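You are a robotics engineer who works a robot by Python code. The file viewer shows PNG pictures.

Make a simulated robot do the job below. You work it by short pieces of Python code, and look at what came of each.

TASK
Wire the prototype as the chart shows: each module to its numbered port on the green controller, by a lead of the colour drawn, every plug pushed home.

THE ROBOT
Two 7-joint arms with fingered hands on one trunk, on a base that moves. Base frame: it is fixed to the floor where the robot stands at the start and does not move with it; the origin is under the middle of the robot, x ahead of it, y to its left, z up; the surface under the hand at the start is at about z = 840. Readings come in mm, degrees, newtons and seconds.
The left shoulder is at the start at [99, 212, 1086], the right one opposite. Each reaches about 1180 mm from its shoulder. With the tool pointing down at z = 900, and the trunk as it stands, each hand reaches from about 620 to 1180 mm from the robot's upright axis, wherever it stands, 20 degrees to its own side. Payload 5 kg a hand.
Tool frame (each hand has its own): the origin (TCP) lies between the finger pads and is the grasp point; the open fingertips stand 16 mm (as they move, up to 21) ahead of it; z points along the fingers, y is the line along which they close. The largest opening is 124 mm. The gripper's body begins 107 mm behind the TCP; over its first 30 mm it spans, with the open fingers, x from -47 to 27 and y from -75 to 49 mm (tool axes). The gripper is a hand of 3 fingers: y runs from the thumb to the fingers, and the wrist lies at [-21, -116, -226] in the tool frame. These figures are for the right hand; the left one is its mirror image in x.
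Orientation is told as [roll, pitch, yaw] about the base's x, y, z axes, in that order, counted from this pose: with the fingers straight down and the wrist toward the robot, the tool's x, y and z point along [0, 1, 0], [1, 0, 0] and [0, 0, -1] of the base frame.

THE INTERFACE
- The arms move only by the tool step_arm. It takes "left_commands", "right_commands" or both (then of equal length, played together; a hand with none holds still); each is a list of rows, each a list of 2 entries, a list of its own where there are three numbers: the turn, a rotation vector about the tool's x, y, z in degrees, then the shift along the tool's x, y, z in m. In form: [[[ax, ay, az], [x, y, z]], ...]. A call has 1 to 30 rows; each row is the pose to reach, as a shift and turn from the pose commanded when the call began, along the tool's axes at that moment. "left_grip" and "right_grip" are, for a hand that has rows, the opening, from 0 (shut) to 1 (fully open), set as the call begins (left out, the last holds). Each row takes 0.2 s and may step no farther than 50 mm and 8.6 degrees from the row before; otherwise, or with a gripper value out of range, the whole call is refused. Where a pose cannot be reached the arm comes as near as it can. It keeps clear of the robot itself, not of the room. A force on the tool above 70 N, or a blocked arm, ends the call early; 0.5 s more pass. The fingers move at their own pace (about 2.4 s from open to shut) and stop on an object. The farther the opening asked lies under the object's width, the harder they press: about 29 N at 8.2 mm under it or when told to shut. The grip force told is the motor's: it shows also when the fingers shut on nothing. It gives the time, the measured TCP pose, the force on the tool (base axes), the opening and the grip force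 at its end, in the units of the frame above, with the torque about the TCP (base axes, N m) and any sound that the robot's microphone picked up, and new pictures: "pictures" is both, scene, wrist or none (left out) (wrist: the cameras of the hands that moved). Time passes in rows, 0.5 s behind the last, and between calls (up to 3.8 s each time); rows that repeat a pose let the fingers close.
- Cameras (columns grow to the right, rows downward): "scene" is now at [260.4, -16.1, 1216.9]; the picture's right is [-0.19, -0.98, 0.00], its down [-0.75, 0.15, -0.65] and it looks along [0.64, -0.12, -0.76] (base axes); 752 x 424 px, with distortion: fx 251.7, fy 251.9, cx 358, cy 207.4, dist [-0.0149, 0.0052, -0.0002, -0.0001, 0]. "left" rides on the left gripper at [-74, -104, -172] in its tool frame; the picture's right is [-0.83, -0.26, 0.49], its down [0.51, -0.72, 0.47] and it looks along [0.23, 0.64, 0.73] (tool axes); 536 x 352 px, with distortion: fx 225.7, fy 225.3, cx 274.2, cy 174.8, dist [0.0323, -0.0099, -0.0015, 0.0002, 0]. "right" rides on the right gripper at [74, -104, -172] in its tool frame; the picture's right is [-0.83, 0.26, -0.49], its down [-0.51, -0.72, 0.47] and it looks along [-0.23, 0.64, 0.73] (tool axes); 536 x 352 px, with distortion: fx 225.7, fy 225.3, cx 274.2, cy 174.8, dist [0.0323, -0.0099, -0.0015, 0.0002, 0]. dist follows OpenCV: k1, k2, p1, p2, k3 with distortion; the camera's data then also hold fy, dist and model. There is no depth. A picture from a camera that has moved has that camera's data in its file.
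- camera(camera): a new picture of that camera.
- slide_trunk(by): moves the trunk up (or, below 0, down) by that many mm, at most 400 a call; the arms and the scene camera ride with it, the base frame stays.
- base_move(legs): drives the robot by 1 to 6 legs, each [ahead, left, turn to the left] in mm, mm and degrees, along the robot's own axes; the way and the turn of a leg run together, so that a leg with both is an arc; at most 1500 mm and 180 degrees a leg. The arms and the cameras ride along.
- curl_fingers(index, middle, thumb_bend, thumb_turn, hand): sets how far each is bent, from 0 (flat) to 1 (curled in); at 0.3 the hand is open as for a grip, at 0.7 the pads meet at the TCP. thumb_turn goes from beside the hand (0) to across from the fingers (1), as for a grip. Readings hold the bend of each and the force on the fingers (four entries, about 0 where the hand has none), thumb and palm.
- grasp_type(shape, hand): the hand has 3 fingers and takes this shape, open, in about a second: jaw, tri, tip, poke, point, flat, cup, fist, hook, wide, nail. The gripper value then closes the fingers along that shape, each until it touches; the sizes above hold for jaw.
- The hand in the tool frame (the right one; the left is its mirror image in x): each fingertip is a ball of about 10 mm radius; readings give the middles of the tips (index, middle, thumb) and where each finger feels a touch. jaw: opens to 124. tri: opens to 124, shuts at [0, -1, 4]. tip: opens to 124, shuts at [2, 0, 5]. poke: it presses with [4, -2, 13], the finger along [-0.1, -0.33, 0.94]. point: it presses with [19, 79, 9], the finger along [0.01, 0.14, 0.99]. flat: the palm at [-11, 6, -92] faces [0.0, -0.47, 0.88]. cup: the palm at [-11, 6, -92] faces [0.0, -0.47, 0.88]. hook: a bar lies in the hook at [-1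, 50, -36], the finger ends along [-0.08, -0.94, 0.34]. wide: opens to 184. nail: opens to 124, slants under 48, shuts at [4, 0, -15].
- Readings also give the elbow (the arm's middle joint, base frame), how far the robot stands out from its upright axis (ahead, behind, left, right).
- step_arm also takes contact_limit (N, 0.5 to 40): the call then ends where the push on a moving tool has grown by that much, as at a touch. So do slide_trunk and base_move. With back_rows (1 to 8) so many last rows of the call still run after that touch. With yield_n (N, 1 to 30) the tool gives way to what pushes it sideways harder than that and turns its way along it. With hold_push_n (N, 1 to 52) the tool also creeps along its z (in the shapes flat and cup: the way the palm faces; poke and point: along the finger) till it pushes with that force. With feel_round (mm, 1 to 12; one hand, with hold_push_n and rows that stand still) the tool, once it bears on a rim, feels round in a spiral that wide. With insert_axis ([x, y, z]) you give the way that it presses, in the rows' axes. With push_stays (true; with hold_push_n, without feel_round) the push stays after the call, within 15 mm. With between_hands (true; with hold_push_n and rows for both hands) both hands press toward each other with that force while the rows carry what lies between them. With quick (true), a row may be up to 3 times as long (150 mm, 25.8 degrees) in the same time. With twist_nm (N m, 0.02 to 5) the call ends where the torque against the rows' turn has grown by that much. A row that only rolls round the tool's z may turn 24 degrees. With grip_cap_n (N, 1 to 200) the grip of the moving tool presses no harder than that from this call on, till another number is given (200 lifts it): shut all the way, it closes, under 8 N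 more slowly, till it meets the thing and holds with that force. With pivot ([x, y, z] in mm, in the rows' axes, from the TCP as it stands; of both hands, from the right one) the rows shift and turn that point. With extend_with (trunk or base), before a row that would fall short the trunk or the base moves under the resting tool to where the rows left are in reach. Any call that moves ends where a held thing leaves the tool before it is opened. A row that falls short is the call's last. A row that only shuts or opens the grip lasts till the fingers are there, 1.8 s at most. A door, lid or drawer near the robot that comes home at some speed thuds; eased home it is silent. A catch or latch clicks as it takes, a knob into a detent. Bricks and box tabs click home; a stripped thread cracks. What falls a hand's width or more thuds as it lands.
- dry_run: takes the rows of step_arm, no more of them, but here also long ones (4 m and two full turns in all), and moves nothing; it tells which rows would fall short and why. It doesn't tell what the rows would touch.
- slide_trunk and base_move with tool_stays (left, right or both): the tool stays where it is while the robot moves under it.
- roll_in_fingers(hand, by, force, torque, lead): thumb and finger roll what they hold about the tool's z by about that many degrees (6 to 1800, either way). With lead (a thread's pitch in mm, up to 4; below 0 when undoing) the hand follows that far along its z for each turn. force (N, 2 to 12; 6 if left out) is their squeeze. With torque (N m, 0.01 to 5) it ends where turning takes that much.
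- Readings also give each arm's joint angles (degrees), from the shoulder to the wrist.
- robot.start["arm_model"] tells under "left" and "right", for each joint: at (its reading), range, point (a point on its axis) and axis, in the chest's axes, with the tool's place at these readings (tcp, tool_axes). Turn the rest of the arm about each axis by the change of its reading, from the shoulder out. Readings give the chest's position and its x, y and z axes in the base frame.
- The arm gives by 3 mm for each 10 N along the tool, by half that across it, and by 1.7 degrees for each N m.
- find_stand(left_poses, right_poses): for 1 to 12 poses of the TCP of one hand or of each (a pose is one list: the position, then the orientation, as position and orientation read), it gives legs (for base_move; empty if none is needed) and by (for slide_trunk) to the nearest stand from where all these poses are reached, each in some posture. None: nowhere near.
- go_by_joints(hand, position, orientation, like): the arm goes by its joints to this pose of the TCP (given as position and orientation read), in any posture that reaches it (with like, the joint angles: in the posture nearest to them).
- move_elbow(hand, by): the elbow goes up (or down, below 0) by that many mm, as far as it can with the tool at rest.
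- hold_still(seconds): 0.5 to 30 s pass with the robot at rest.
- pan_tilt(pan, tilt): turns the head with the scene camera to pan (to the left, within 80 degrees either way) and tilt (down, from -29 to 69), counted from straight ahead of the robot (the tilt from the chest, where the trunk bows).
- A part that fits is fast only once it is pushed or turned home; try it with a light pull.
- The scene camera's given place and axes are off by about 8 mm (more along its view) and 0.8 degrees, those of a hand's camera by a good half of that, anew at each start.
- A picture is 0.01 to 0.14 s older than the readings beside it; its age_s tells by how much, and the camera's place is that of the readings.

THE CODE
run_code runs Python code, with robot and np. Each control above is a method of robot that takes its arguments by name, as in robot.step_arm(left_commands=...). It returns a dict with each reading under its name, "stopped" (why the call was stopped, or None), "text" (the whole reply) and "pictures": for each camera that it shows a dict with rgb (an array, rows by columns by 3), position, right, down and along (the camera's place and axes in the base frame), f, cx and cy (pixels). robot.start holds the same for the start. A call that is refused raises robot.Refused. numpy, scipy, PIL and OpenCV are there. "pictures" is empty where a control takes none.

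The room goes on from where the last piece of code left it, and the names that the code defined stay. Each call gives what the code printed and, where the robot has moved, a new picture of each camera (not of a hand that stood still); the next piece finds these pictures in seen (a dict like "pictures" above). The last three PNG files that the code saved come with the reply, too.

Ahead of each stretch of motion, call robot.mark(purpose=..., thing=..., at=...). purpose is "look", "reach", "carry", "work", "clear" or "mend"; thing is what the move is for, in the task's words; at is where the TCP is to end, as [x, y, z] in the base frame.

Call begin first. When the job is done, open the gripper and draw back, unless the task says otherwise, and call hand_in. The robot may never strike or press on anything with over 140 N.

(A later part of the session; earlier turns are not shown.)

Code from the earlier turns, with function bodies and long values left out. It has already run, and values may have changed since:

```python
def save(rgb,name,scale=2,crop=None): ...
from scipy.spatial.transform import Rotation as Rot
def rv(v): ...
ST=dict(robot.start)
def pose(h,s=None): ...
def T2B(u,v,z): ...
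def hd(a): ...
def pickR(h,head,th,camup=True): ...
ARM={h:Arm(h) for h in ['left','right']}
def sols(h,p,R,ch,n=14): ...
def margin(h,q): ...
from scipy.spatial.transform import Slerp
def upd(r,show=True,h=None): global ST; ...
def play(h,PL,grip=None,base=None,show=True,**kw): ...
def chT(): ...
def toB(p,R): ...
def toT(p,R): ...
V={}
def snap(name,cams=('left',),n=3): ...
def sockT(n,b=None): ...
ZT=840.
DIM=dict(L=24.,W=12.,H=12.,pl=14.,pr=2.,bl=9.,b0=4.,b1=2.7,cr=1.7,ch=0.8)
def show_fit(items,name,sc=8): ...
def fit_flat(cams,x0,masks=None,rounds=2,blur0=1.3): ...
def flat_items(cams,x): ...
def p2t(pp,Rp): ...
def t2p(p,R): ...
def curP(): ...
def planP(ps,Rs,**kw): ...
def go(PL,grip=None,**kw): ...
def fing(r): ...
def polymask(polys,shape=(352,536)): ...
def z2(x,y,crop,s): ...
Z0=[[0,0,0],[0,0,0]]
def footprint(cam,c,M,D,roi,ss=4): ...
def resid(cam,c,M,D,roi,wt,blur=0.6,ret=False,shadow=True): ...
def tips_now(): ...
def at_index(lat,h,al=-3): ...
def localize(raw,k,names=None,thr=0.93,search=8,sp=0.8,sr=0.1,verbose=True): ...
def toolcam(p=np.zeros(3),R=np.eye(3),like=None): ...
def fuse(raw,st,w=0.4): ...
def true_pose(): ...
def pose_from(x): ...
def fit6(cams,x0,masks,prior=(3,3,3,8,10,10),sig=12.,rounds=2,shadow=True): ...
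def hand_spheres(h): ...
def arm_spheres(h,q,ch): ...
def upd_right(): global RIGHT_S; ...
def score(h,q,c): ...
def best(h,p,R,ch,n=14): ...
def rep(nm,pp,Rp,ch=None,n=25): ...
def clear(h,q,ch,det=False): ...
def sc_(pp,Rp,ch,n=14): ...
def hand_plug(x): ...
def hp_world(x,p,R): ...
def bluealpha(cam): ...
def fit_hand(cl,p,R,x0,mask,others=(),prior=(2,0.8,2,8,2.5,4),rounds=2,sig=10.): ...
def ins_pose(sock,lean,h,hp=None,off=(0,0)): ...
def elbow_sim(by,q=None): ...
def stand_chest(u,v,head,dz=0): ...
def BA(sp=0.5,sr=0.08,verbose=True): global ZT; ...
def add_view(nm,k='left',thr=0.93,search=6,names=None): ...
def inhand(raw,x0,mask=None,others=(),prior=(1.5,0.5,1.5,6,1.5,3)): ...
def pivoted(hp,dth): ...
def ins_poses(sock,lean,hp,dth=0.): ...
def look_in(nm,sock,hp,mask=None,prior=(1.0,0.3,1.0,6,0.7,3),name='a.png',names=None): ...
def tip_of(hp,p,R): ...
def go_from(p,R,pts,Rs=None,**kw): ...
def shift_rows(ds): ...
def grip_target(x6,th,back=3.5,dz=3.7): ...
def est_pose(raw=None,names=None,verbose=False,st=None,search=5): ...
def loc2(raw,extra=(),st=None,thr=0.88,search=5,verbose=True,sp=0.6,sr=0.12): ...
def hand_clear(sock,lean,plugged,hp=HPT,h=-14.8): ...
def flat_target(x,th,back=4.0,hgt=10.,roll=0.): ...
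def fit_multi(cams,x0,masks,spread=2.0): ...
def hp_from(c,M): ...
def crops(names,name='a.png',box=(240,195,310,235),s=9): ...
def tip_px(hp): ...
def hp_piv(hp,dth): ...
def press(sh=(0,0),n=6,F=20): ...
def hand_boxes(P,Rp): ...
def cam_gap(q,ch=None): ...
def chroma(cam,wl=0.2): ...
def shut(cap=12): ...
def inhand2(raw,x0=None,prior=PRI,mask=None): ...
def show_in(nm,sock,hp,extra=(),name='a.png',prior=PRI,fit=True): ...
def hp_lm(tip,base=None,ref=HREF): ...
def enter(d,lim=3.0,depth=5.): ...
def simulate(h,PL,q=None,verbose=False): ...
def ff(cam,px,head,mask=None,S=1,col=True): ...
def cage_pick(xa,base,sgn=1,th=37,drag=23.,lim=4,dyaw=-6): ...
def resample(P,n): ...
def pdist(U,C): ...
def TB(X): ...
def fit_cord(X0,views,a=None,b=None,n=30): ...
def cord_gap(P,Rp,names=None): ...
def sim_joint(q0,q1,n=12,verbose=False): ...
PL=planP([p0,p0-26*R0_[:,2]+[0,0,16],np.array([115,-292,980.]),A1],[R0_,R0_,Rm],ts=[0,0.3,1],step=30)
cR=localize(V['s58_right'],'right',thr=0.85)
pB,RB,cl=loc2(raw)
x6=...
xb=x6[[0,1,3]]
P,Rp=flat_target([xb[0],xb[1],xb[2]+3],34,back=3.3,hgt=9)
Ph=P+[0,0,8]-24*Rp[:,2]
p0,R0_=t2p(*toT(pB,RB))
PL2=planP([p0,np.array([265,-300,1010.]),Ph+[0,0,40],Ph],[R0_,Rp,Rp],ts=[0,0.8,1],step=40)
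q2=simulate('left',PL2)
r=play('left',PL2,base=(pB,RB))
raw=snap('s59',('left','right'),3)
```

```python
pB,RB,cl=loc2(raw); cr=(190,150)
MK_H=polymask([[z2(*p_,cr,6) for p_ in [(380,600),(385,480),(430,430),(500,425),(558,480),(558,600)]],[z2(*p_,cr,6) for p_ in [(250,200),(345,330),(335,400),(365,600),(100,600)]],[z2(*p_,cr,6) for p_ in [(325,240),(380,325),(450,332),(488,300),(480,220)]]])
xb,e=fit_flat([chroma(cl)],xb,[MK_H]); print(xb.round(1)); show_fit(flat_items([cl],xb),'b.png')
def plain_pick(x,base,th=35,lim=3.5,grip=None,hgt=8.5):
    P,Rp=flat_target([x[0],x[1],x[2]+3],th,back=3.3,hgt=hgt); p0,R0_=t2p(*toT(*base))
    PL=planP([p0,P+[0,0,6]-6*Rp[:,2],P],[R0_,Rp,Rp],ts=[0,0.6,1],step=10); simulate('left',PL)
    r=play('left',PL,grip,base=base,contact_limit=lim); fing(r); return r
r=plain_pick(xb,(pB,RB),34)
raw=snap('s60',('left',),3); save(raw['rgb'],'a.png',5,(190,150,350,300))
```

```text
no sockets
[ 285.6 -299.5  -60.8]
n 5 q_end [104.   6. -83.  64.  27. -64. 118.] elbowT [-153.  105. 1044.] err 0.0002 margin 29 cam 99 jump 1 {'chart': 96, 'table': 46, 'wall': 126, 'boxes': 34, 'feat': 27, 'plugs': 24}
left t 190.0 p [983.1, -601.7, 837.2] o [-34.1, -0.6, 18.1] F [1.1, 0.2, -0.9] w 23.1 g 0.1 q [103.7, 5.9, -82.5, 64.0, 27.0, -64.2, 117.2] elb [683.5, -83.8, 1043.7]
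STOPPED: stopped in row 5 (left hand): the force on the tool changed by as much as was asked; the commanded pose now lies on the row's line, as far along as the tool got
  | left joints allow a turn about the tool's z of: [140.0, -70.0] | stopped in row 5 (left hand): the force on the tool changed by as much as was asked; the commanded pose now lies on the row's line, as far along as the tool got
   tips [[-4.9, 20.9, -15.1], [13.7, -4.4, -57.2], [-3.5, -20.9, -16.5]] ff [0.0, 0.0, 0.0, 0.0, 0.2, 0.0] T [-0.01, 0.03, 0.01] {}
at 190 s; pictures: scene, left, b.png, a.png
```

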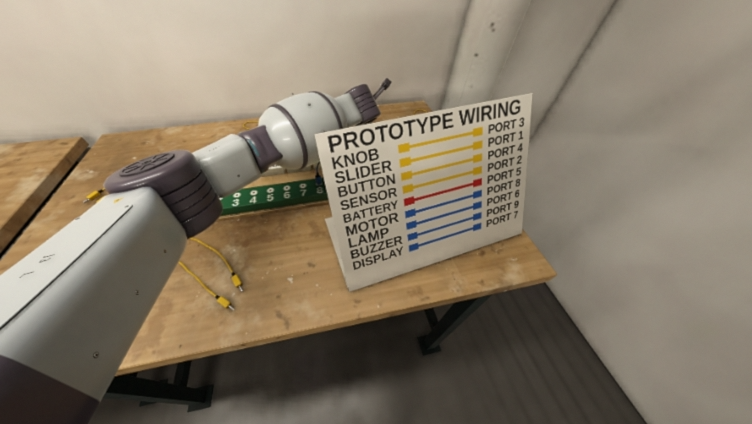

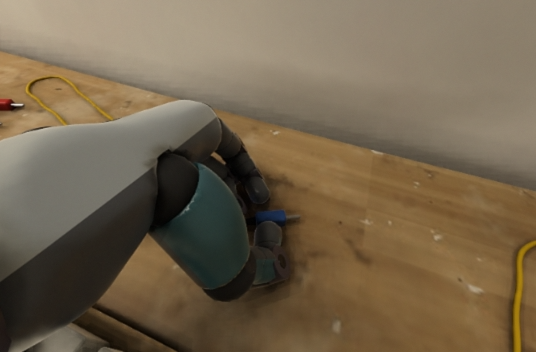

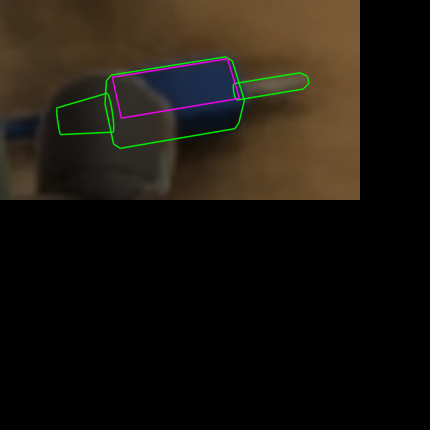

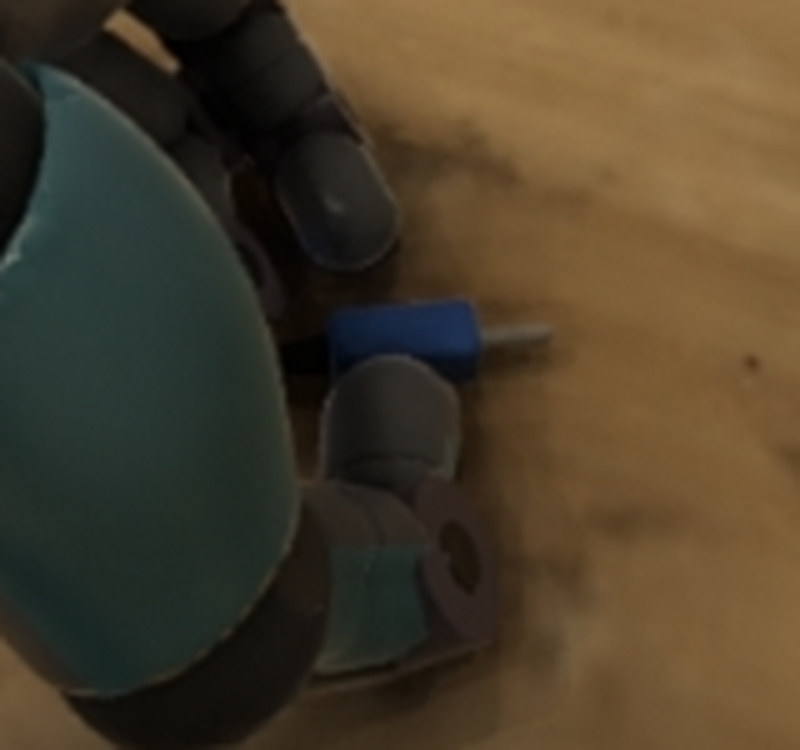

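```python
r=shut()
raw=snap('s61',('left',),3); hp,it=inhand2(raw); crops(['s51','s61'],'a.png',box=(245,200,305,230),s=12)
HP=hp.copy(); HP[5]=-3; LEAN=122; p0,R0_=curP(); pH,RH=t2p(*ins_pose('p7',LEAN,18,HP))
def via_yaw(R0,R1,yaw,n=5):
    """orientations from R0 to R1 turning about the vertical by yaw degrees, the rest blended in"""
    Rr=rv([0,0,-yaw])@R1; S_=Slerp([0,1],Rot.from_matrix([R0,Rr]))
    return [rv([0,0,yaw*t])@S_(t).as_matrix() for t in np.linspace(0,1,n)]
Rs=via_yaw(R0_,RH,LEAN-302,7)
PL=planP([p0,p0+[0,0,80],np.array([240,-250,1120.]),np.array([70,-120,1130.]),pH+[3,-3,70],pH],[R0_]+Rs+[RH],ts=[0]+list(np.linspace(0.08,0.85,7))+[1],step=36)
qq=simulate('left',PL,verbose=True)
simulate('left',[toB(*ins_pose('p7',LEAN,h,HP)) for h in (10,0,-15)],qq)
```

```text
left t 192.3 p [983.7, -601.0, 836.2] o [-34.1, -0.5, 18.1] F [0.5, 0.7, 2.9] w 6.6 g 11.6 q [103.6, 5.9, -82.4, 64.0, 26.9, -64.1, 117.2] elb [684.9, -84.9, 1041.4]
  | left joints allow a turn about the tool's z of: [140.0, -70.0]
   tips [[-6.2, 11.0, -15.2], [13.2, -2.8, -70.5], [-2.9, -15.4, -17.3]] ff [9.2, 0.1, 0.0, 0.0, 11.9, 0.0] T [-0.04, 0.05, 0.02] {'left_touch': [[-4.1, 4.1, -12.5], None, [-1.9, -10.6, -12.0]]}
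in hand [ -6.5  -2.7 -11.4  37.9  -7.    7. ] tip [-27.9  -6.1   5.3]
0 [ 288. -297.  855.] [105.   6. -82.  65.  28. -66. 117.] 0.0 23 {'chart': 94, 'table': 66, 'boxes': 42, 'feat': 44, 'plugs': 41}
1 [ 286. -295.  890.] [107.   7. -81.  67.  30. -68. 116.] 0.0 23 {'chart': 86, 'boxes': 64, 'feat': 61, 'plugs': 72}
2 [ 283. -293.  909.] [109.   8. -81.  68.  34. -66. 107.] 0.0 8 {'chart': 89, 'boxes': 71, 'feat': 71, 'plugs': 90}
3 [ 280. -290.  929.] [111.  10. -81.  69.  39. -64.  98.] 0.0 10 {'chart': 95, 'boxes': 81, 'feat': 79, 'plugs': 99}
4 [ 277. -286.  949.] [113.  10. -81.  68.  45. -63.  88.] 0.0 26 {'boxes': 96, 'feat': 92}
5 [ 273. -282.  970.] [115.  11. -81.  68.  50. -62.  78.] 0.0 42 {}
6 [ 268. -277.  991.] [117.  12. -80.  68.  55. -62.  69.] 0.0 56 {}
7 [ 263. -272. 1013.] [118.  12. -80.  68.  59. -62.  59.] 0.0 69 {}
8 [ 258. -265. 1033.] [120.  13. -80.  68.  63. -62.  50.] 0.0 80 {}
9 [ 250. -258. 1051.] [121.  14. -79.  68.  67. -62.  41.] 0.0 90 {}
10 [ 241. -249. 1066.] [122.  14. -79.  69.  71. -63.  32.] 0.0 97 {}
11 [ 231. -240. 1080.] [123.  16. -78.  71.  73. -63.  25.] 0.0 102 {}
12 [ 219. -229. 1091.] [123.  18. -78.  73.  75. -63.  17.] 0.0 106 {}
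13 [ 205. -218. 1099.] [123.  20. -77.  76.  77. -63.  10.] 0.0 109 {}
14 [ 190. -205. 1106.] [124.  22. -76.  79.  80. -63.   3.] 0.0 110 {}
15 [ 173. -192. 1110.] [123.  25. -75.  83.  82. -62.  -4.] 0.0 110 {}
16 [ 154. -178. 1111.] [122.  28. -74.  88.  84. -61. -11.] 0.0 109 {}
17 [ 137. -165. 1111.] [121.  31. -73.  91.  86. -60. -19.] 0.0 108 {}
18 [ 120. -153. 1109.] [120.  34. -72.  94.  89. -60. -27.] 0.0 106 {}
19 [ 105. -143. 1105.] [118.  36. -71.  97.  92. -59. -35.] 0.0 103 {}
20 [  91. -134. 1100.] [116.  38. -69.  99.  96. -58. -44.] 0.0 101 {}
21 [  79. -127. 1092.] [113.  40. -67. 101. 100. -57. -54.] 0.0 98 {}
22 [  67. -120. 1083.] [110.  42. -65. 102. 104. -57. -64.] 0.0 96 {}
23 [  56. -115. 1072.] [108.  43. -63. 102. 108. -58. -74.] 0.0 94 {}
24 [  47. -111. 1059.] [104.  43. -61. 102. 113. -60. -85.] 0.0 93 {'chart': 97}
25 [  38. -108. 1044.] [101.  43. -59. 101. 118. -62. -95.] 0.0001 93 {'chart': 89}
26 [  30. -106. 1030.] [  98.   43.  -57.  100.  122.  -66. -105.] 0.0001 94 {'chart': 87}
27 [  23. -104. 1015.] [  95.   42.  -56.   98.  126.  -70. -115.] 0.0001 95 {'chart': 92, 'plugs': 96}
28 [  15. -100.  995.] [  93.   42.  -55.   96.  127.  -73. -121.] 0.0 97 {'plugs': 76}
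29 [  8. -96. 960.] [  90.   43.  -55.   97.  127.  -72. -124.] 0.0 99 {'table': 85, 'boxes': 76, 'plugs': 45}
30 [  4. -93. 935.] [  88.   43.  -56.   97.  126.  -71. -126.] 0.0 101 {'table': 74, 'boxes': 51, 'plugs': 27}
31 [  4. -93. 923.] [  87.   43.  -56.   97.  126.  -71. -127.] 0.0 101 {'table': 68, 'boxes': 38, 'plugs': 21}
n 32 q_end [  87.   43.  -56.   97.  126.  -71. -127.] elbowT [-293.  399.  991.] err 0.0001 margin 31 cam 99 jump 11 {'chart': 86, 'table': 66, 'wall': 123, 'boxes': 38, 'feat': 44, 'plugs': 21}
n 3 q_end [  85.   43.  -57.   96.  125.  -70. -129.] elbowT [-299.  396.  978.] err 0.0002 margin 39 cam 99 jump 1 {'chart': 130, 'table': 53, 'boxes': 6, 'feat': 101, 'plugs': 18}
at 192 s; pictures: scene, left, a.png
```

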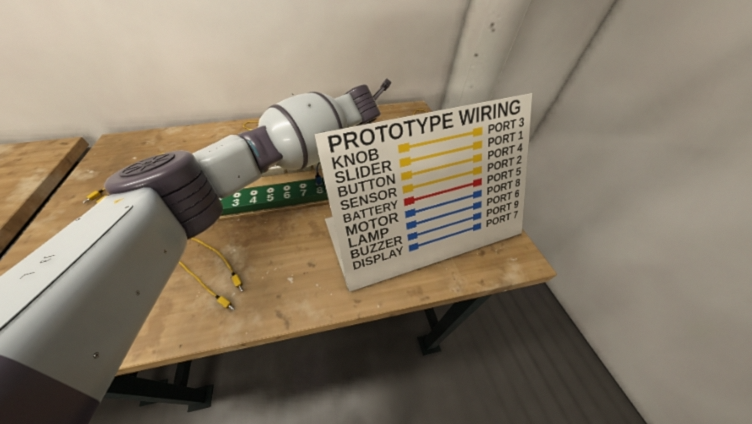

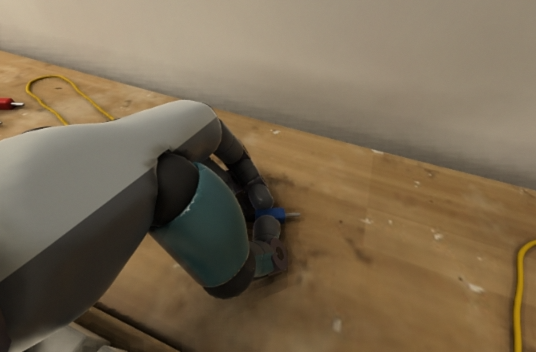

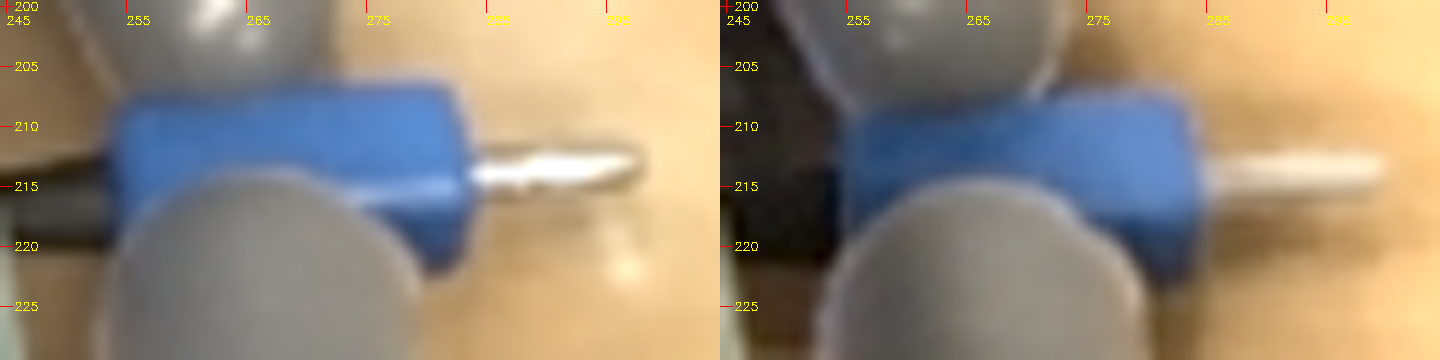

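```python
HP=hp_lm(np.array([299.8,213.4]),214.3); pH,RH=t2p(*ins_pose('p7',LEAN,18,HP)); Rs=via_yaw(R0_,RH,LEAN-302,7)
PL=planP([p0,p0+[0,0,80],np.array([240,-250,1120.]),np.array([70,-120,1130.]),pH+[3,-3,70],pH],[R0_]+Rs+[RH],ts=[0]+list(np.linspace(0.08,0.85,7))+[1],step=40,astep=8.2)
print(len(PL))
robot.mark(purpose='carry',thing='blue plug to port 7',at=PL[-1][0].tolist())
r=go(PL); fing(r)
hp,p,R=show_in('s62','p7',HP)
snap('s62',('right',),2); save(V['s62_right']['rgb'],'b.png',6,(70,130,310,280))
```

```text
lm [0.9 0.2 2.2] [ -6.7  -2.7 -11.5  37.2  -6.9  -3. ]
30
left t 198.7 p [773.3, -320.2, 922.0] o [52.7, -6.9, -168.6] F [-0.8, -0.1, 0.1] w 6.0 g 5.9 q [86.6, 43.2, -55.5, 96.9, 125.6, -70.5, -127.2] elb [639.2, 238.1, 987.7]
  | left joints allow a turn about the tool's z of: [80.0, -140.0]
   tips [[-6.3, 10.8, -14.1], [13.5, -2.6, -70.2], [-4.0, -16.1, -17.6]] ff [5.1, 0.0, 0.1, 0.1, 5.0, 0.0] T [0.03, -0.04, -0.04] {'left_touch': [[-5.4, 3.9, -15.3], None, [-4.6, -8.1, -15.8]]}
in hand [-6.3 -2.6 -9.3 33.9 -6.7 15.4] tip [-28.9  -5.8   5.9]
n [-0.12  1.08 -0.16 -0.09 -0.02  0.03] {'p4': [-0.1, -0.0], 'p5': [0.1, -0.1], 'p6': [0.0, -0.1], 'p7': [0.0, -0.1]}
tip rel [ 1.2 -1.5 16.3] axis [-0.031  0.05  -0.998] hole (array([318.6, 210.6]), 0.95, array([ 0. , -0.1]))
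at 199 s; pictures: scene, left, a.png, b.png
```

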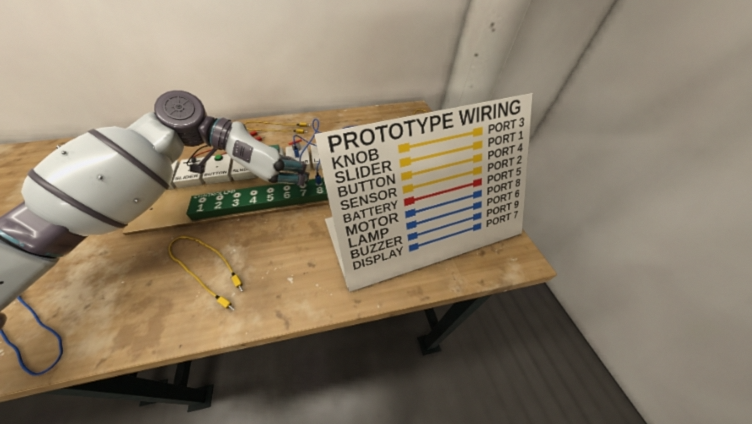

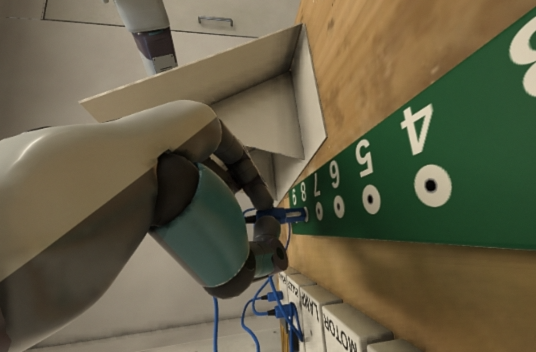

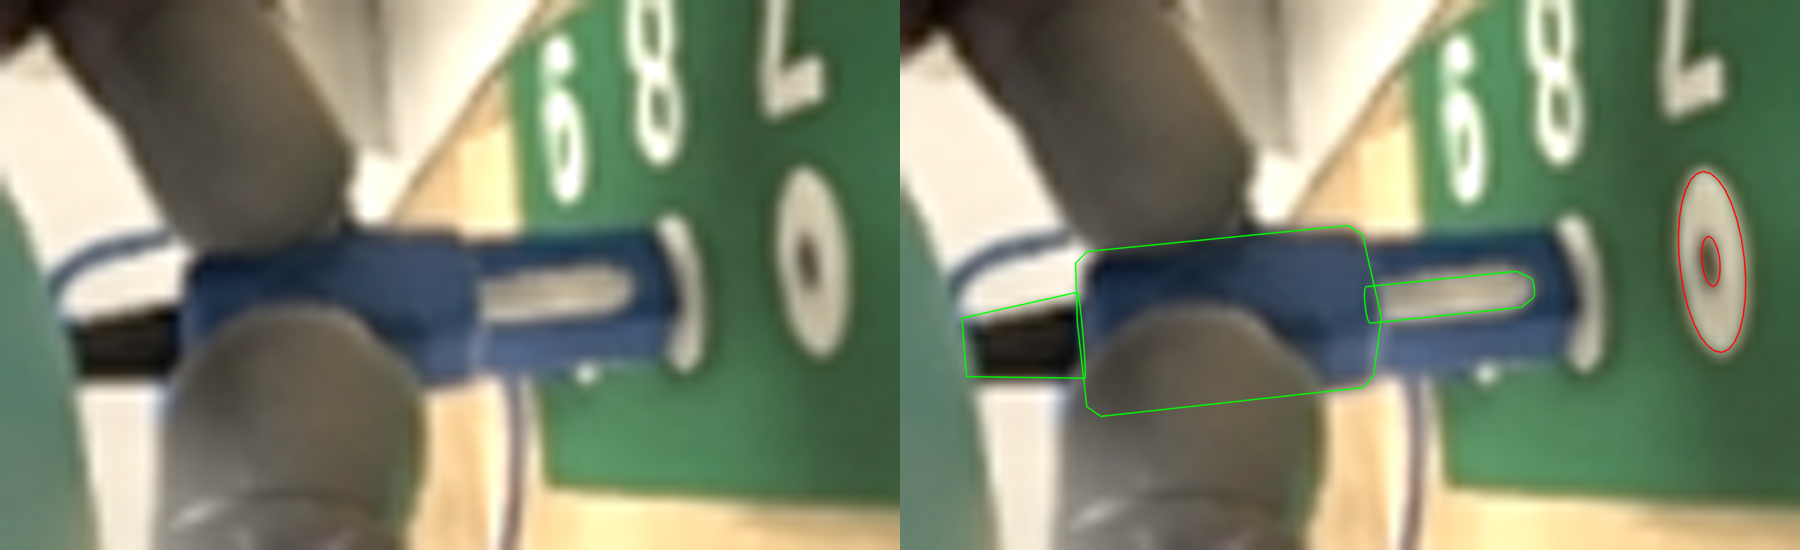

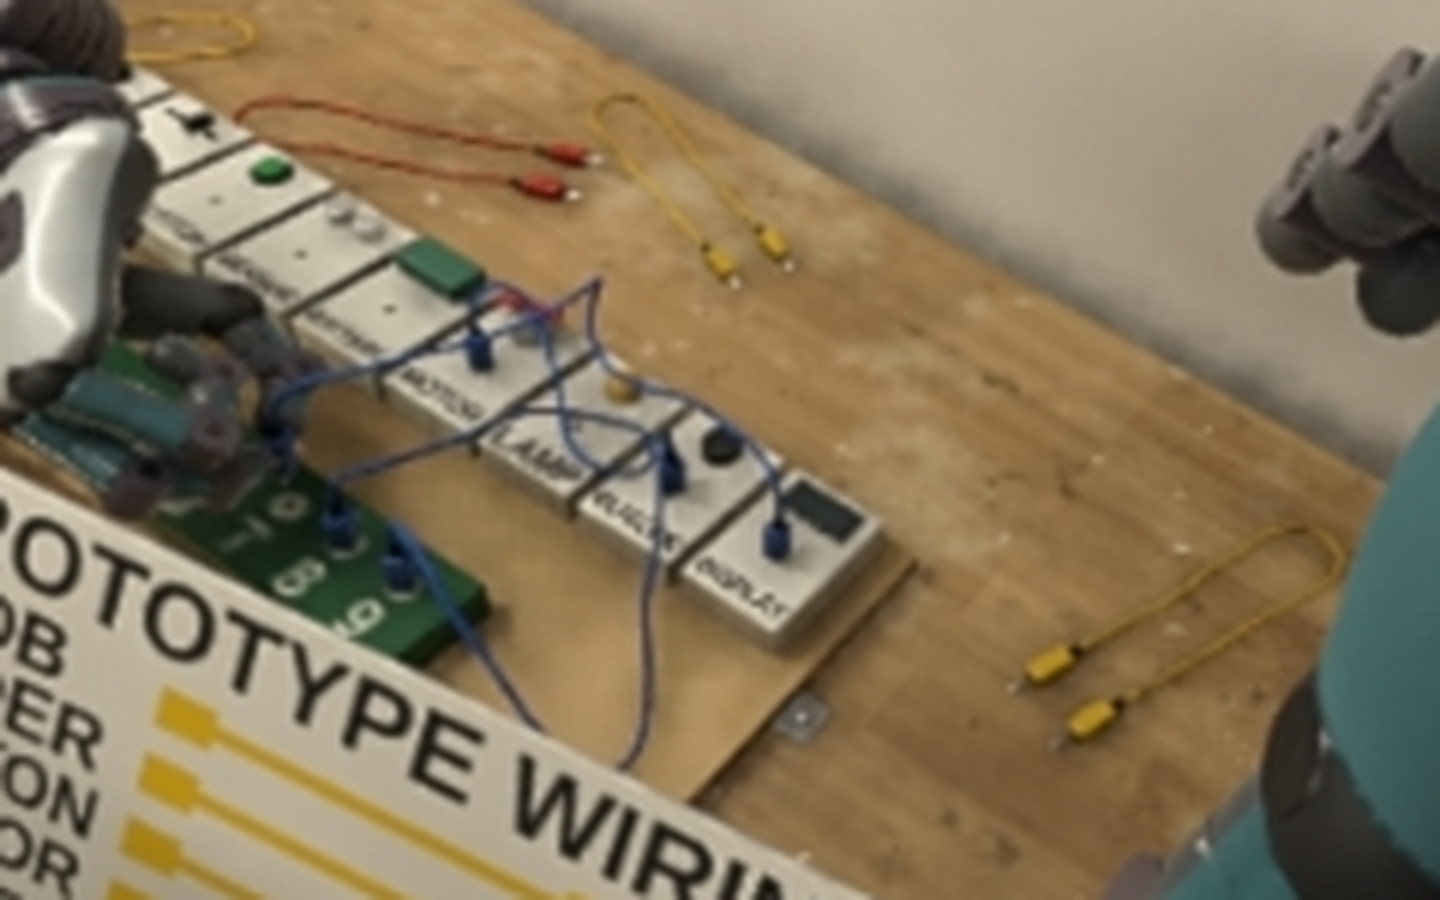

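```python
HP=hp_lm(np.array([301.1,213.2]),214.9); d=tip_of(HP,p,R)-sockT('p7'); print(d.round(1),hp_world(HP,p,R)[1][:,0].round(3))
robot.mark(purpose='work',thing='blue plug into port 7',at=T2B(*(p-d+[0,0,-15])).tolist())
r=enter(d,lim=4,depth=4.5)
hp,p,R=show_in('s63','p7',HP,fit=False)
```

```text
lm [ 2.  -0.8  0.5] [ -7.1  -2.9 -10.   35.5  -6.8  -3. ]
[ 1.3 -1.1 16. ] [-0.017  0.027 -0.999]
left t 200.0 p [774.0, -319.3, 901.0] o [52.6, -6.8, -168.6] F [0.7, 0.2, 3.0] w 6.2 g 5.3 q [84.9, 43.0, -55.5, 96.4, 124.7, -70.3, -128.6] elb [633.1, 237.0, 976.6]
  | left joints allow a turn about the tool's z of: [80.0, -140.0]
   tips [[-6.3, 10.8, -14.1], [13.5, -2.6, -70.2], [-3.8, -16.1, -16.5]] ff [5.3, 0.1, 0.1, 0.0, 5.4, 0.0] T [0.03, 0.01, -0.01] {'left_touch': [[-5.2, 4.2, -15.3], None, [-4.4, -8.1, -16.5]]}
n [ 0.18  0.67 -0.29 -0.05  0.    0.02] {'p4': [-0.4, -0.1], 'p5': [0.3, -0.2]}
tip rel [-0.4 -1.  -5. ] axis [-0.017  0.031 -0.999] hole (array([296.3, 214.1]), 0.89, array([ 0.3, -0. ]))
at 200 s; pictures: scene, left, a.png
```

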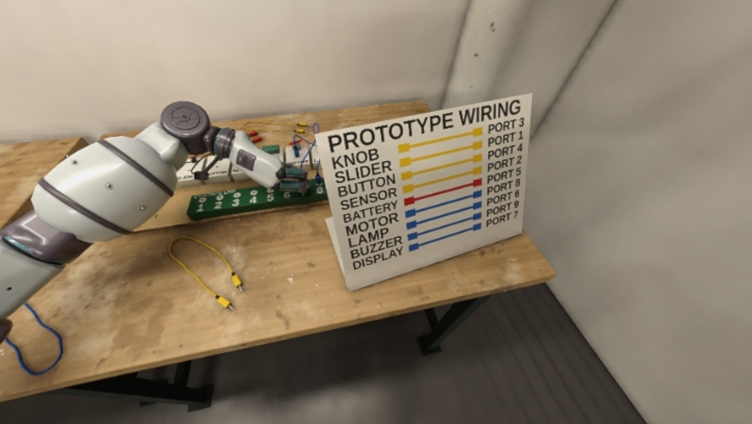

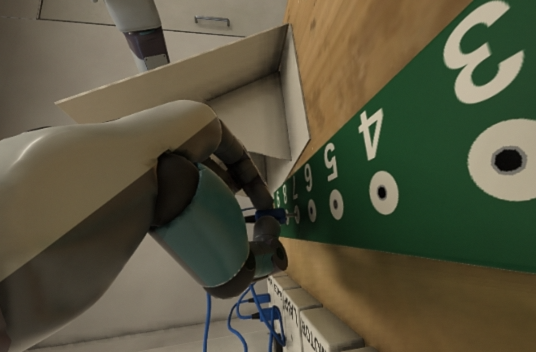

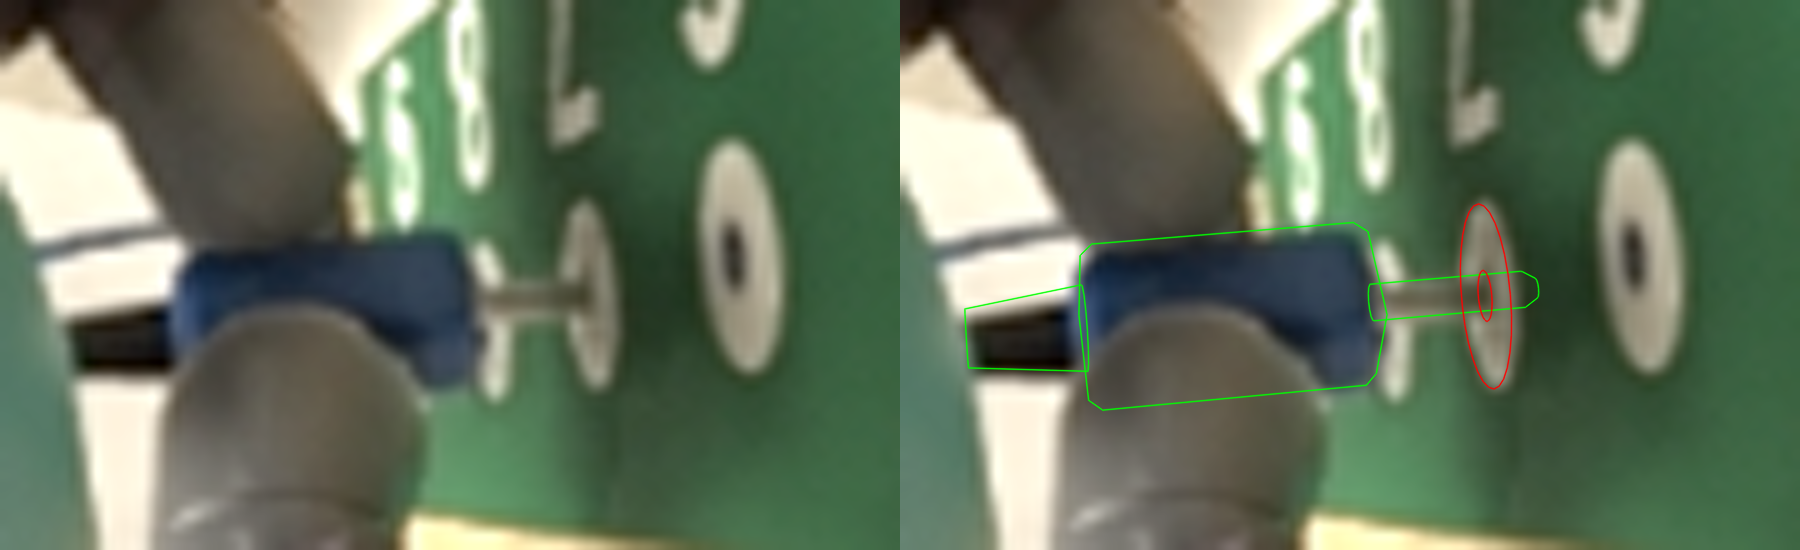

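```python
r=press(1.5*hd(LEAN)[:2]+[0.3,0.3],n=9,F=24)
hp,p,R=show_in('s64','p7',HP,fit=False)
```

```text
left t 201.9 p [773.1, -316.8, 886.7] o [52.7, -7.0, -168.5] F [1.0, 2.2, 17.4] w 5.5 g 28.5 q [83.5, 42.9, -55.2, 95.8, 124.2, -70.3, -130.0] elb [626.7, 237.5, 973.4]
  | left joints allow a turn about the tool's z of: [80.0, -140.0] | heard: snap
   tips [[-7.0, 10.4, -13.7], [13.3, -3.5, -71.2], [0.8, -14.7, -18.8]] ff [27.5, 0.0, 0.0, 0.1, 28.7, 0.0] T [0.14, 0.12, 0.02] {'left_touch': [[-1.3, 4.9, -8.5], None, [3.4, -7.0, -11.1]]}
n [ 0.48  0.54 -1.06 -0.03 -0.01  0.02] {'p3': [-1.0, -0.0], 'p4': [0.1, -0.2], 'p5': [0.3, -0.0]}
tip rel [ -1.1   2.2 -19.8] axis [-0.018  0.028 -0.999] hole (array([279.3, 217.1]), 0.43, array([0.5, 0.8]))
at 202 s; pictures: scene, left, a.png
```

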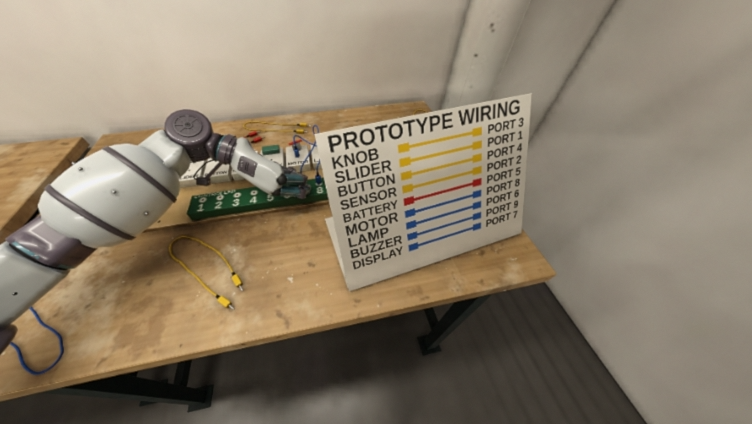

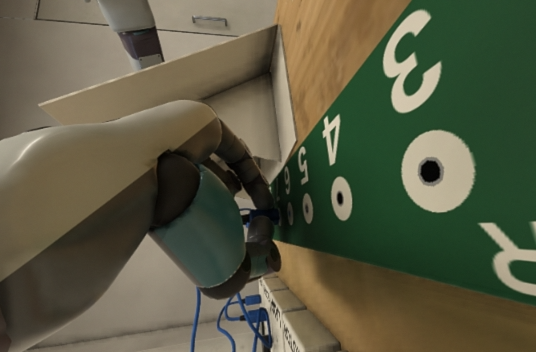

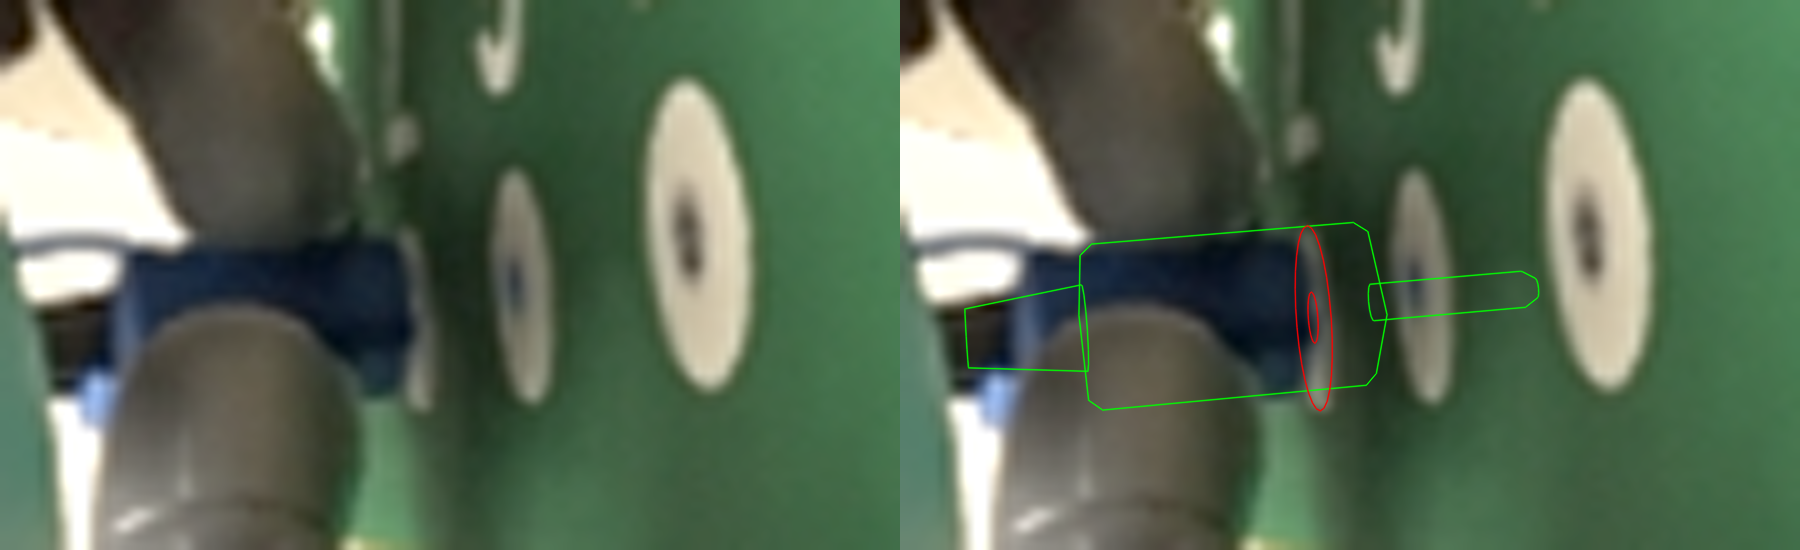

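```python
robot.mark(purpose='work',thing='blue plug in port 7 (light pull)',at=(pose('left')[0]+[0,0,13]).tolist())
r=robot.step_arm(left_commands=shift_rows([[0,0,7],[0,0,13.5]])); upd(r,True,'left')
print(ARM['left'].rng.round().tolist())
c30=loc2(V['s30_left'],st=V['s30_st'],verbose=False)[2]; c29=loc2(V['s29_left'],st=V['s29_st'],verbose=False)[2]
b3=ff(c29,(203,316),48); print(b3.round(1), ff(c30,(212,325),48).round(1)); show_fit(flat_items([c29,c30],b3),'a.png')
PLUGGED=['p9','m8','m6','p8','m9']
for cu in (True,False):
    print('U' if cu else 'D')
    for sol in sorted(sols('left',*p2t(np.array([b3[0],b3[1],851.]),pickR('left',b3[2],37,cu)),chT(),24),key=lambda s:s[0])[::2]:
        c=clear('left',sol,chT(),True); print('  ',sol.round(),cam_gap(sol),int(ARM['left'].fk(sol,chT())[2][3][2]),int(margin('left',sol)),{k:int(v) for k,v in c.items() if v<60})
```

```text
left t 202.8 p [772.5, -317.3, 888.0] o [52.4, -7.1, -168.5] F [1.4, 2.6, -5.2] w 4.9 g 29.0 q [83.5, 42.8, -55.0, 96.1, 124.0, -70.5, -129.3] elb [630.6, 238.5, 971.2]
  | left joints allow a turn about the tool's z of: [80.0, -140.0]
[[-66.0, 170.0], [-23.0, 147.0], [-147.0, 147.0], [2.0, 144.0], [-164.0, 164.0], [-115.0, 115.0], [-172.0, 172.0]]
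[-145.7  497.6   47.4] [-145.9  498.5   48.4]
U
   [ -30.  108.   32.  117.   57. -103. -158.] (107, 25) 1234 12 {'table': 45}
   [  46.    6.   25.  117.  -53. -108.  100.] (78, -78) 730 7 {'table': -66}
   [ 51.  -4.  33. 117. -61. -97.  93.] (63, -90) 742 18 {'table': -67}
   [ 65. -19.  50. 117. -72. -77.  85.] (42, -102) 808 4 {'chart': 54, 'table': -85}
   [  95.   79.  -84.  117.   45. -115. -169.] (109, 18) 1128 0 {'table': 45}
   [ 100.   79.  -90.  117.   46. -114. -168.] (109, 18) 1135 0 {'table': 45}
   [ 141.   75. -136.  117.   54. -106. -161.] (108, 23) 1205 8 {'table': 45}
   [ 149.   72. -147.  117.   57. -103. -159.] (107, 24) 1230 0 {'table': 45}
   [ 149.   72. -147.  117.   57. -103. -159.] (107, 24) 1231 0 {'table': 45}
D
   [ -4.  52.  41. 119.  66. -50. -52.] (104, 36) 940 25 {'table': 44}
   [ 16.  36.  42. 119.  60. -71. -64.] (82, 74) 813 25 {'table': 44}
   [ 20.  32.  43. 119.  58. -76. -67.] (74, 81) 789 25 {'table': 44}
   [ 40.  15.  52. 119.  45. -96. -84.] (41, 102) 734 18 {'table': 17}
   [ 88. 107. -86. 119.  44. -11.  -2.] (101, -44) 1239 25 {'table': 44}
   [ 96. 107. -92. 119.  50. -13. -10.] (103, -40) 1223 25 {'table': 44}
   [104. 107. -98. 119.  54. -15. -16.] (104, -36) 1207 25 {'table': 43}
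   [ 120.  108. -110.  119.   61.  -20.  -26.] (107, -26) 1170 25 {'table': 44}
   [ 123.  108. -112.  119.   62.  -21.  -27.] (107, -24) 1163 25 {'table': 44}
   [137.   7. 121. 119. -48. -92. 172.] (105, -34) 1287 0 {'table': 44}
   [ 137.  111. -122.  119.   65.  -26.  -34.] (109, -14) 1124 25 {'table': 44}
   [ 141.  112. -124.  119.   65.  -27.  -35.] (109, -11) 1112 23 {'table': 44}
at 203 s; pictures: scene, a.png
```

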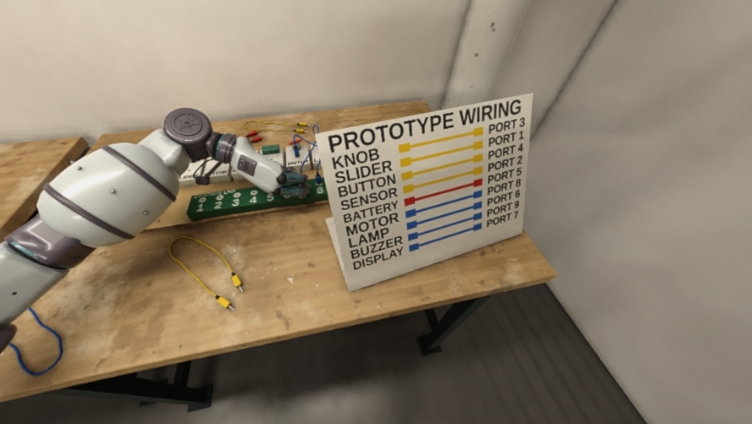

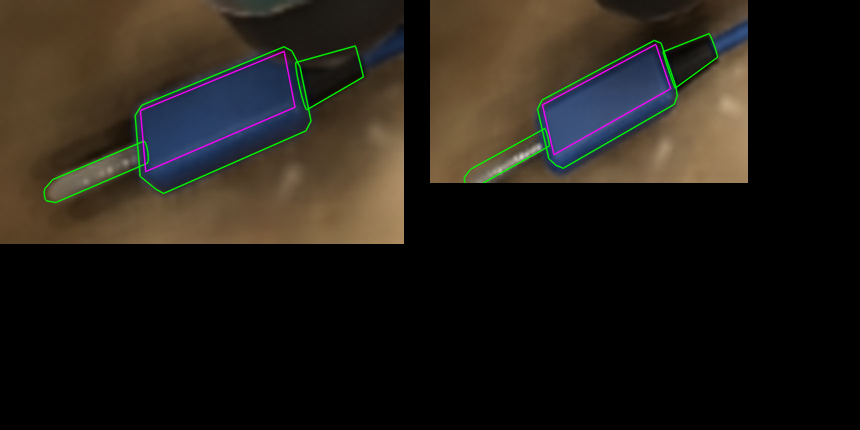

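```python
def flat_target(x,th,back=3.3,hgt=10.,roll=0.,up=True):
    a=hd(x[2]); Rp=pickR('left',x[2],th,up)
    P=np.array([x[0],x[1],ZT+hgt])-a*(back+4.5*np.tan(np.radians(min(th,40)))*0.55)
    return P,rv(a*roll)@Rp
b3a=np.array([-145.8,498,47.8]); b3b=np.r_[b3a[:2]+40*hd(47.8+90)[:2],47.8]; print(b3b)
P,Rp=flat_target(b3b,32,hgt=17.5,roll=-3,up=False); Ph=P-36*Rp[:,2]
p0,R0_=curP(); PLUGGED=['p9','m8','m6','p8','m9']
PL=planP([p0,p0-45*R0_[:,2]+[0,0,10],np.array([-70,60,1010.]),np.array([-180,450,1010.]),Ph-45*Rp[:,2],Ph],[R0_,R0_,Rp,Rp],ts=[0,0.12,0.85,1],step=46)
qq=simulate('left',PL,verbose=True); PLUGGED.append('p7')
P2,R2=flat_target(np.r_[b3b[:2]+18*hd(138)[:2],54],40,hgt=9,up=False)
q2=simulate('left',planP([Ph,P],[Rp,Rp])+planP([P,P2],[Rp,R2]),qq)
```

```text
[-175.43218385  524.86882357   47.8       ]
0 [ -4. -76. 904.] [  84.   45.  -54.   98.  125.  -71. -128.] 0.0 102 {'table': 55, 'boxes': 19, 'plugs': 36}
1 [-17. -50. 929.] [  84.   49.  -52.  101.  127.  -70. -126.] 0.0 101 {'table': 71, 'boxes': 44, 'plugs': 67}
2 [-24. -32. 944.] [  83.   53.  -51.  106.  126.  -64. -120.] 0.0 101 {'table': 85, 'boxes': 58, 'plugs': 88}
3 [-32. -12. 959.] [  82.   58.  -50.  111.  125.  -58. -114.] 0.0 102 {'table': 95, 'boxes': 73}
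4 [-41.  12. 973.] [  81.   63.  -50.  116.  124.  -52. -107.] 0.0 104 {'boxes': 87}
5 [-53.  47. 985.] [  80.   69.  -48.  120.  124.  -47. -102.] 0.0 106 {'boxes': 99}
6 [-66.  89. 993.] [  78.   77.  -47.  123.  126.  -43. -100.] 0.0 107 {}
7 [-79. 132. 998.] [  75.   84.  -46.  124.  130.  -39. -100.] 0.0001 109 {}
8 [ -91.  176. 1000.] [  72.   91.  -46.  125.  137.  -35. -105.] 0.0001 110 {}
9 [-103.  220. 1001.] [  71.   98.  -48.  125.  145.  -33. -111.] 0.0001 110 {}
10 [-115.  264. 1001.] [  73.  103.  -52.  124.  153.  -32. -118.] 0.0001 110 {}
11 [-128.  308. 1000.] [  75.  108.  -56.  123.  158.  -32. -122.] 0.0001 110 {}
12 [-140.  352.  997.] [  77.  111.  -60.  122.  161.  -32. -124.] 0.0001 110 {}
13 [-153.  395.  992.] [  78.  115.  -64.  121.  164.  -31. -125.] 0.0001 110 {}
14 [-166.  436.  983.] [  79.  117.  -67.  120.  164.  -28. -123.] 0.0003 109 {}
15 [-177.  463.  971.] [  78.  119.  -69.  120.  164.  -23. -120.] 0.0 109 {}
16 [-185.  477.  955.] [  75.  120.  -70.  122.  164.  -16. -117.] 0.0 107 {}
17 [-190.  486.  939.] [  71.  121.  -69.  124.  164.   -8. -113.] 0.0001 103 {}
18 [-193.  497.  919.] [  66.  121.  -67.  125.  164.   -1. -109.] 0.0001 99 {'table': 85}
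19 [-188.  510.  891.] [  69.  118.  -71.  122.  163.   -1. -110.] 0.0 99 {'table': 63}
20 [-183.  515.  878.] [  69.  116.  -73.  120.  162.   -1. -111.] 0.0 99 {'table': 54}
n 21 q_end [  69.  116.  -73.  120.  162.   -1. -111.] elbowT [-711.  540. 1328.] err 0.0003 margin 0 cam 99 jump 9 {'chart': 132, 'table': 54, 'boxes': 19, 'feat': 111, 'plugs': 36}
n 4 q_end [  70.  113.  -78.  121.  160.   14. -114.] elbowT [-698.  550. 1305.] err 0.0 margin 4 cam 99 jump 8 {'table': 34}
at 203 s; pictures: none, as the robot has not moved
```

```python
PLUGGED=['p9','m8','m6','p8','m9']
A1=p0-50*R0_[:,2]+[-10,25,55]; Rm=Slerp([0,1],Rot.from_matrix([R0_,Rp]))(0.15).as_matrix()
PL=planP([p0,p0-40*R0_[:,2]+[0,0,6],A1],[R0_,R0_,Rm],ts=[0,0.3,1],step=35)
qq=simulate('left',PL); PLUGGED.append('p7')
Ph=P-40*Rp[:,2]+[0,0,10]
for like in ([96,107,-92,119,50,-13,-10],[110,107,-102,119,56,-17,-19],[80,107,-80,119,40,-10,5]):
    qh=ARM['left'].ik(*p2t(Ph,Rp),chT(),np.array(like,float),40)[0]; print(qh.round(),ARM['left'].fk(qh,chT())[2][3].round())
    sim_joint(qq,qh,9,like[0]==96)
```

```text
n 5 q_end [  84.   56.  -51.  110.  124.  -59. -111.] elbowT [-361.  471. 1022.] err 0.0 margin 34 cam 99 jump 6 {'chart': 120, 'table': 52, 'boxes': 15, 'feat': 108, 'plugs': 31}
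[ 53. 120. -63. 121.  79.   8. -22.] [-675.  523. 1386.]
0.0 [-31. -16. 980.] (101, 43) {'plugs': 76}
0.12 [-20.  60. 927.] (104, 37) {'boxes': 35}
0.25 [-23. 140. 885.] (107, 27) {'boxes': -5}
0.38 [-38. 221. 855.] (109, 13) {'table': 53, 'boxes': -8}
0.5 [-61. 298. 839.] (110, -4) {'table': 37, 'boxes': 0}
0.62 [-91. 368. 837.] (108, -21) {'table': 35, 'boxes': 22}
0.75 [-124.  428.  849.] (104, -37) {'table': 46, 'boxes': 63}
0.88 [-159.  475.  871.] (98, -50) {'table': 68}
1.0 [-194.  507.  902.] (94, -58) {'table': 58}
joint path {'chart': 120, 'table': 35, 'boxes': -8, 'feat': 145, 'plugs': 76}
[ 97. 115. -88. 121.  94. -14. -48.] [-763.  544. 1252.]
joint path {'chart': 120, 'table': 58, 'boxes': 28, 'plugs': 76}
[ 62. 118. -68. 121.  55.   3.  -1.] [-701.  532. 1357.]
joint path {'chart': 120, 'table': 42, 'boxes': -9, 'feat': 142, 'plugs': 76}
at 203 s; pictures: none, as the robot has not moved
```

```python
import io,contextlib
def sim_q(PL,q=None):
    ch=chT(); q=np.array(ST['left_joint angles'] if q is None else q,float); mm=999; sc=999; jump=0; em=0; cg=99
    for i,(p,R) in enumerate(PL):
        q0=q; q,e=ARM['left'].ik(*toT(p,R),ch,q,30); em=max(em,e); jump=max(jump,np.abs(q-q0).max())
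        if i>1:
            mm=min(mm,margin('left',q)); c=clear('left',q,ch,True); sc=min(sc,c['chart']-10,c['table']+15,c['wall']-10,c['self']+20,c.get('rarm',99)-10); g=cam_gap(q,ch); cg=min(cg,g[0] if g[1]>60 else 99)
    return q,round(mm),round(sc),round(jump),round(em,4),cg
Ph=P-36*Rp[:,2]
for t1,t2 in ((0.12,0.5),(0.12,0.85),(0.4,0.9),(0.55,0.95)):
    for mid in ([-70,60,1010],[0,150,1050],[-60,100,1150]):
        for mode in (0,1):
            if mode==0: Rs=[R0_,R0_,Rp,Rp]; ts=[0,t1,t2,1]
            else: Rs=[R0_,R0_,pickR('left',160,-5,True),Rp,Rp]; ts=[0,t1,(t1+t2)/2,t2,1]
            PL=planP([p0,p0-45*R0_[:,2]+[0,0,10],np.array(mid,float),np.array([-150,470,mid[2]]),Ph-45*Rp[:,2],Ph],Rs,ts=ts,step=46)
            o=sim_q(PL); print(t1,t2,mid,mode,len(PL),o[0].round(),o[1:])
```

```text
0.12 0.5 [-70, 60, 1010] 0 25 [ 82. 115. -80. 120. 101.  -6. -52.] (5, 70, 15, np.float64(0.0002), 99)
0.12 0.5 [-70, 60, 1010] 1 28 [ 92. 114. -87. 120.  95. -11. -48.] (6, 70, 12, np.float64(0.0002), 76)
0.12 0.5 [0, 150, 1050] 0 25 [ 89. 114. -85. 120.  96. -10. -49.] (13, 70, 12, np.float64(0.0003), 99)
0.12 0.5 [0, 150, 1050] 1 28 [ 97. 114. -90. 120.  93. -13. -48.] (13, 70, 9, np.float64(0.0002), 63)
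0.12 0.5 [-60, 100, 1150] 0 27 [ 99. 114. -91. 120.  92. -14. -47.] (10, 70, 12, np.float64(0.0002), 99)
0.12 0.5 [-60, 100, 1150] 1 30 [108. 114. -97. 120.  90. -18. -47.] (11, 70, 9, np.float64(0.0001), 67)
0.12 0.85 [-70, 60, 1010] 0 21 [  69.  116.  -73.  120.  162.   -1. -111.] (0, 70, 8, np.float64(0.0001), 99)
0.12 0.85 [-70, 60, 1010] 1 23 [ 76. 115. -76. 120. 111.  -4. -61.] (20, 70, 14, np.float64(0.0002), 58)
0.12 0.85 [0, 150, 1050] 0 21 [  69.  116.  -73.  120.  162.   -1. -111.] (0, 70, 8, np.float64(0.0001), 99)
0.12 0.85 [0, 150, 1050] 1 23 [ 77. 115. -78. 120. 106.  -5. -57.] (20, 70, 13, np.float64(0.0003), 44)
0.12 0.85 [-60, 100, 1150] 0 22 [ 71. 116. -73. 120. 142.  -2. -91.] (14, 70, 11, np.float64(0.0003), 99)
0.12 0.85 [-60, 100, 1150] 1 24 [ 87. 114. -84. 120.  97.  -9. -50.] (17, 70, 12, np.float64(0.0001), 37)
0.4 0.9 [-70, 60, 1010] 0 23 [  69.  116.  -73.  120.  163.   -1. -112.] (0, 70, 11, np.float64(0.0002), 99)
0.4 0.9 [-70, 60, 1010] 1 26 [ 71. 116. -74. 120. 134.  -2. -83.] (19, 70, 11, np.float64(0.0002), 56)
0.4 0.9 [0, 150, 1050] 0 24 [  69.  116.  -73.  120.  163.   -1. -112.] (0, 70, 10, np.float64(0.0003), 99)
0.4 0.9 [0, 150, 1050] 1 27 [ 72. 116. -74. 120. 128.  -2. -77.] (15, 70, 12, np.float64(0.0003), 50)
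0.4 0.9 [-60, 100, 1150] 0 25 [  69.  116.  -73.  120.  162.   -1. -111.] (0, 70, 9, np.float64(0.0001), 88)
0.4 0.9 [-60, 100, 1150] 1 28 [ 74. 115. -75. 120. 119.  -3. -68.] (7, 70, 14, np.float64(0.0001), 29)
0.55 0.95 [-70, 60, 1010] 0 27 [  69.  116.  -73.  120.  162.   -1. -111.] (0, 70, 13, np.float64(0.0001), 99)
0.55 0.95 [-70, 60, 1010] 1 30 [ 70. 116. -73. 120. 146.  -2. -95.] (15, 70, 10, np.float64(0.0001), 65)
0.55 0.95 [0, 150, 1050] 0 28 [  69.  116.  -73.  120.  163.   -1. -111.] (0, 70, 13, np.float64(0.0002), 99)
0.55 0.95 [0, 150, 1050] 1 31 [ 71. 116. -73. 120. 141.  -2. -90.] (10, 70, 10, np.float64(0.0002), 62)
0.55 0.95 [-60, 100, 1150] 0 29 [  69.  116.  -73.  120.  163.   -1. -112.] (0, 70, 9, np.float64(0.0001), 87)
0.55 0.95 [-60, 100, 1150] 1 32 [ 71. 116. -74. 120. 136.  -2. -85.] (7, 70, 11, np.float64(0.0003), 52)
at 203 s; pictures: none, as the robot has not moved
```

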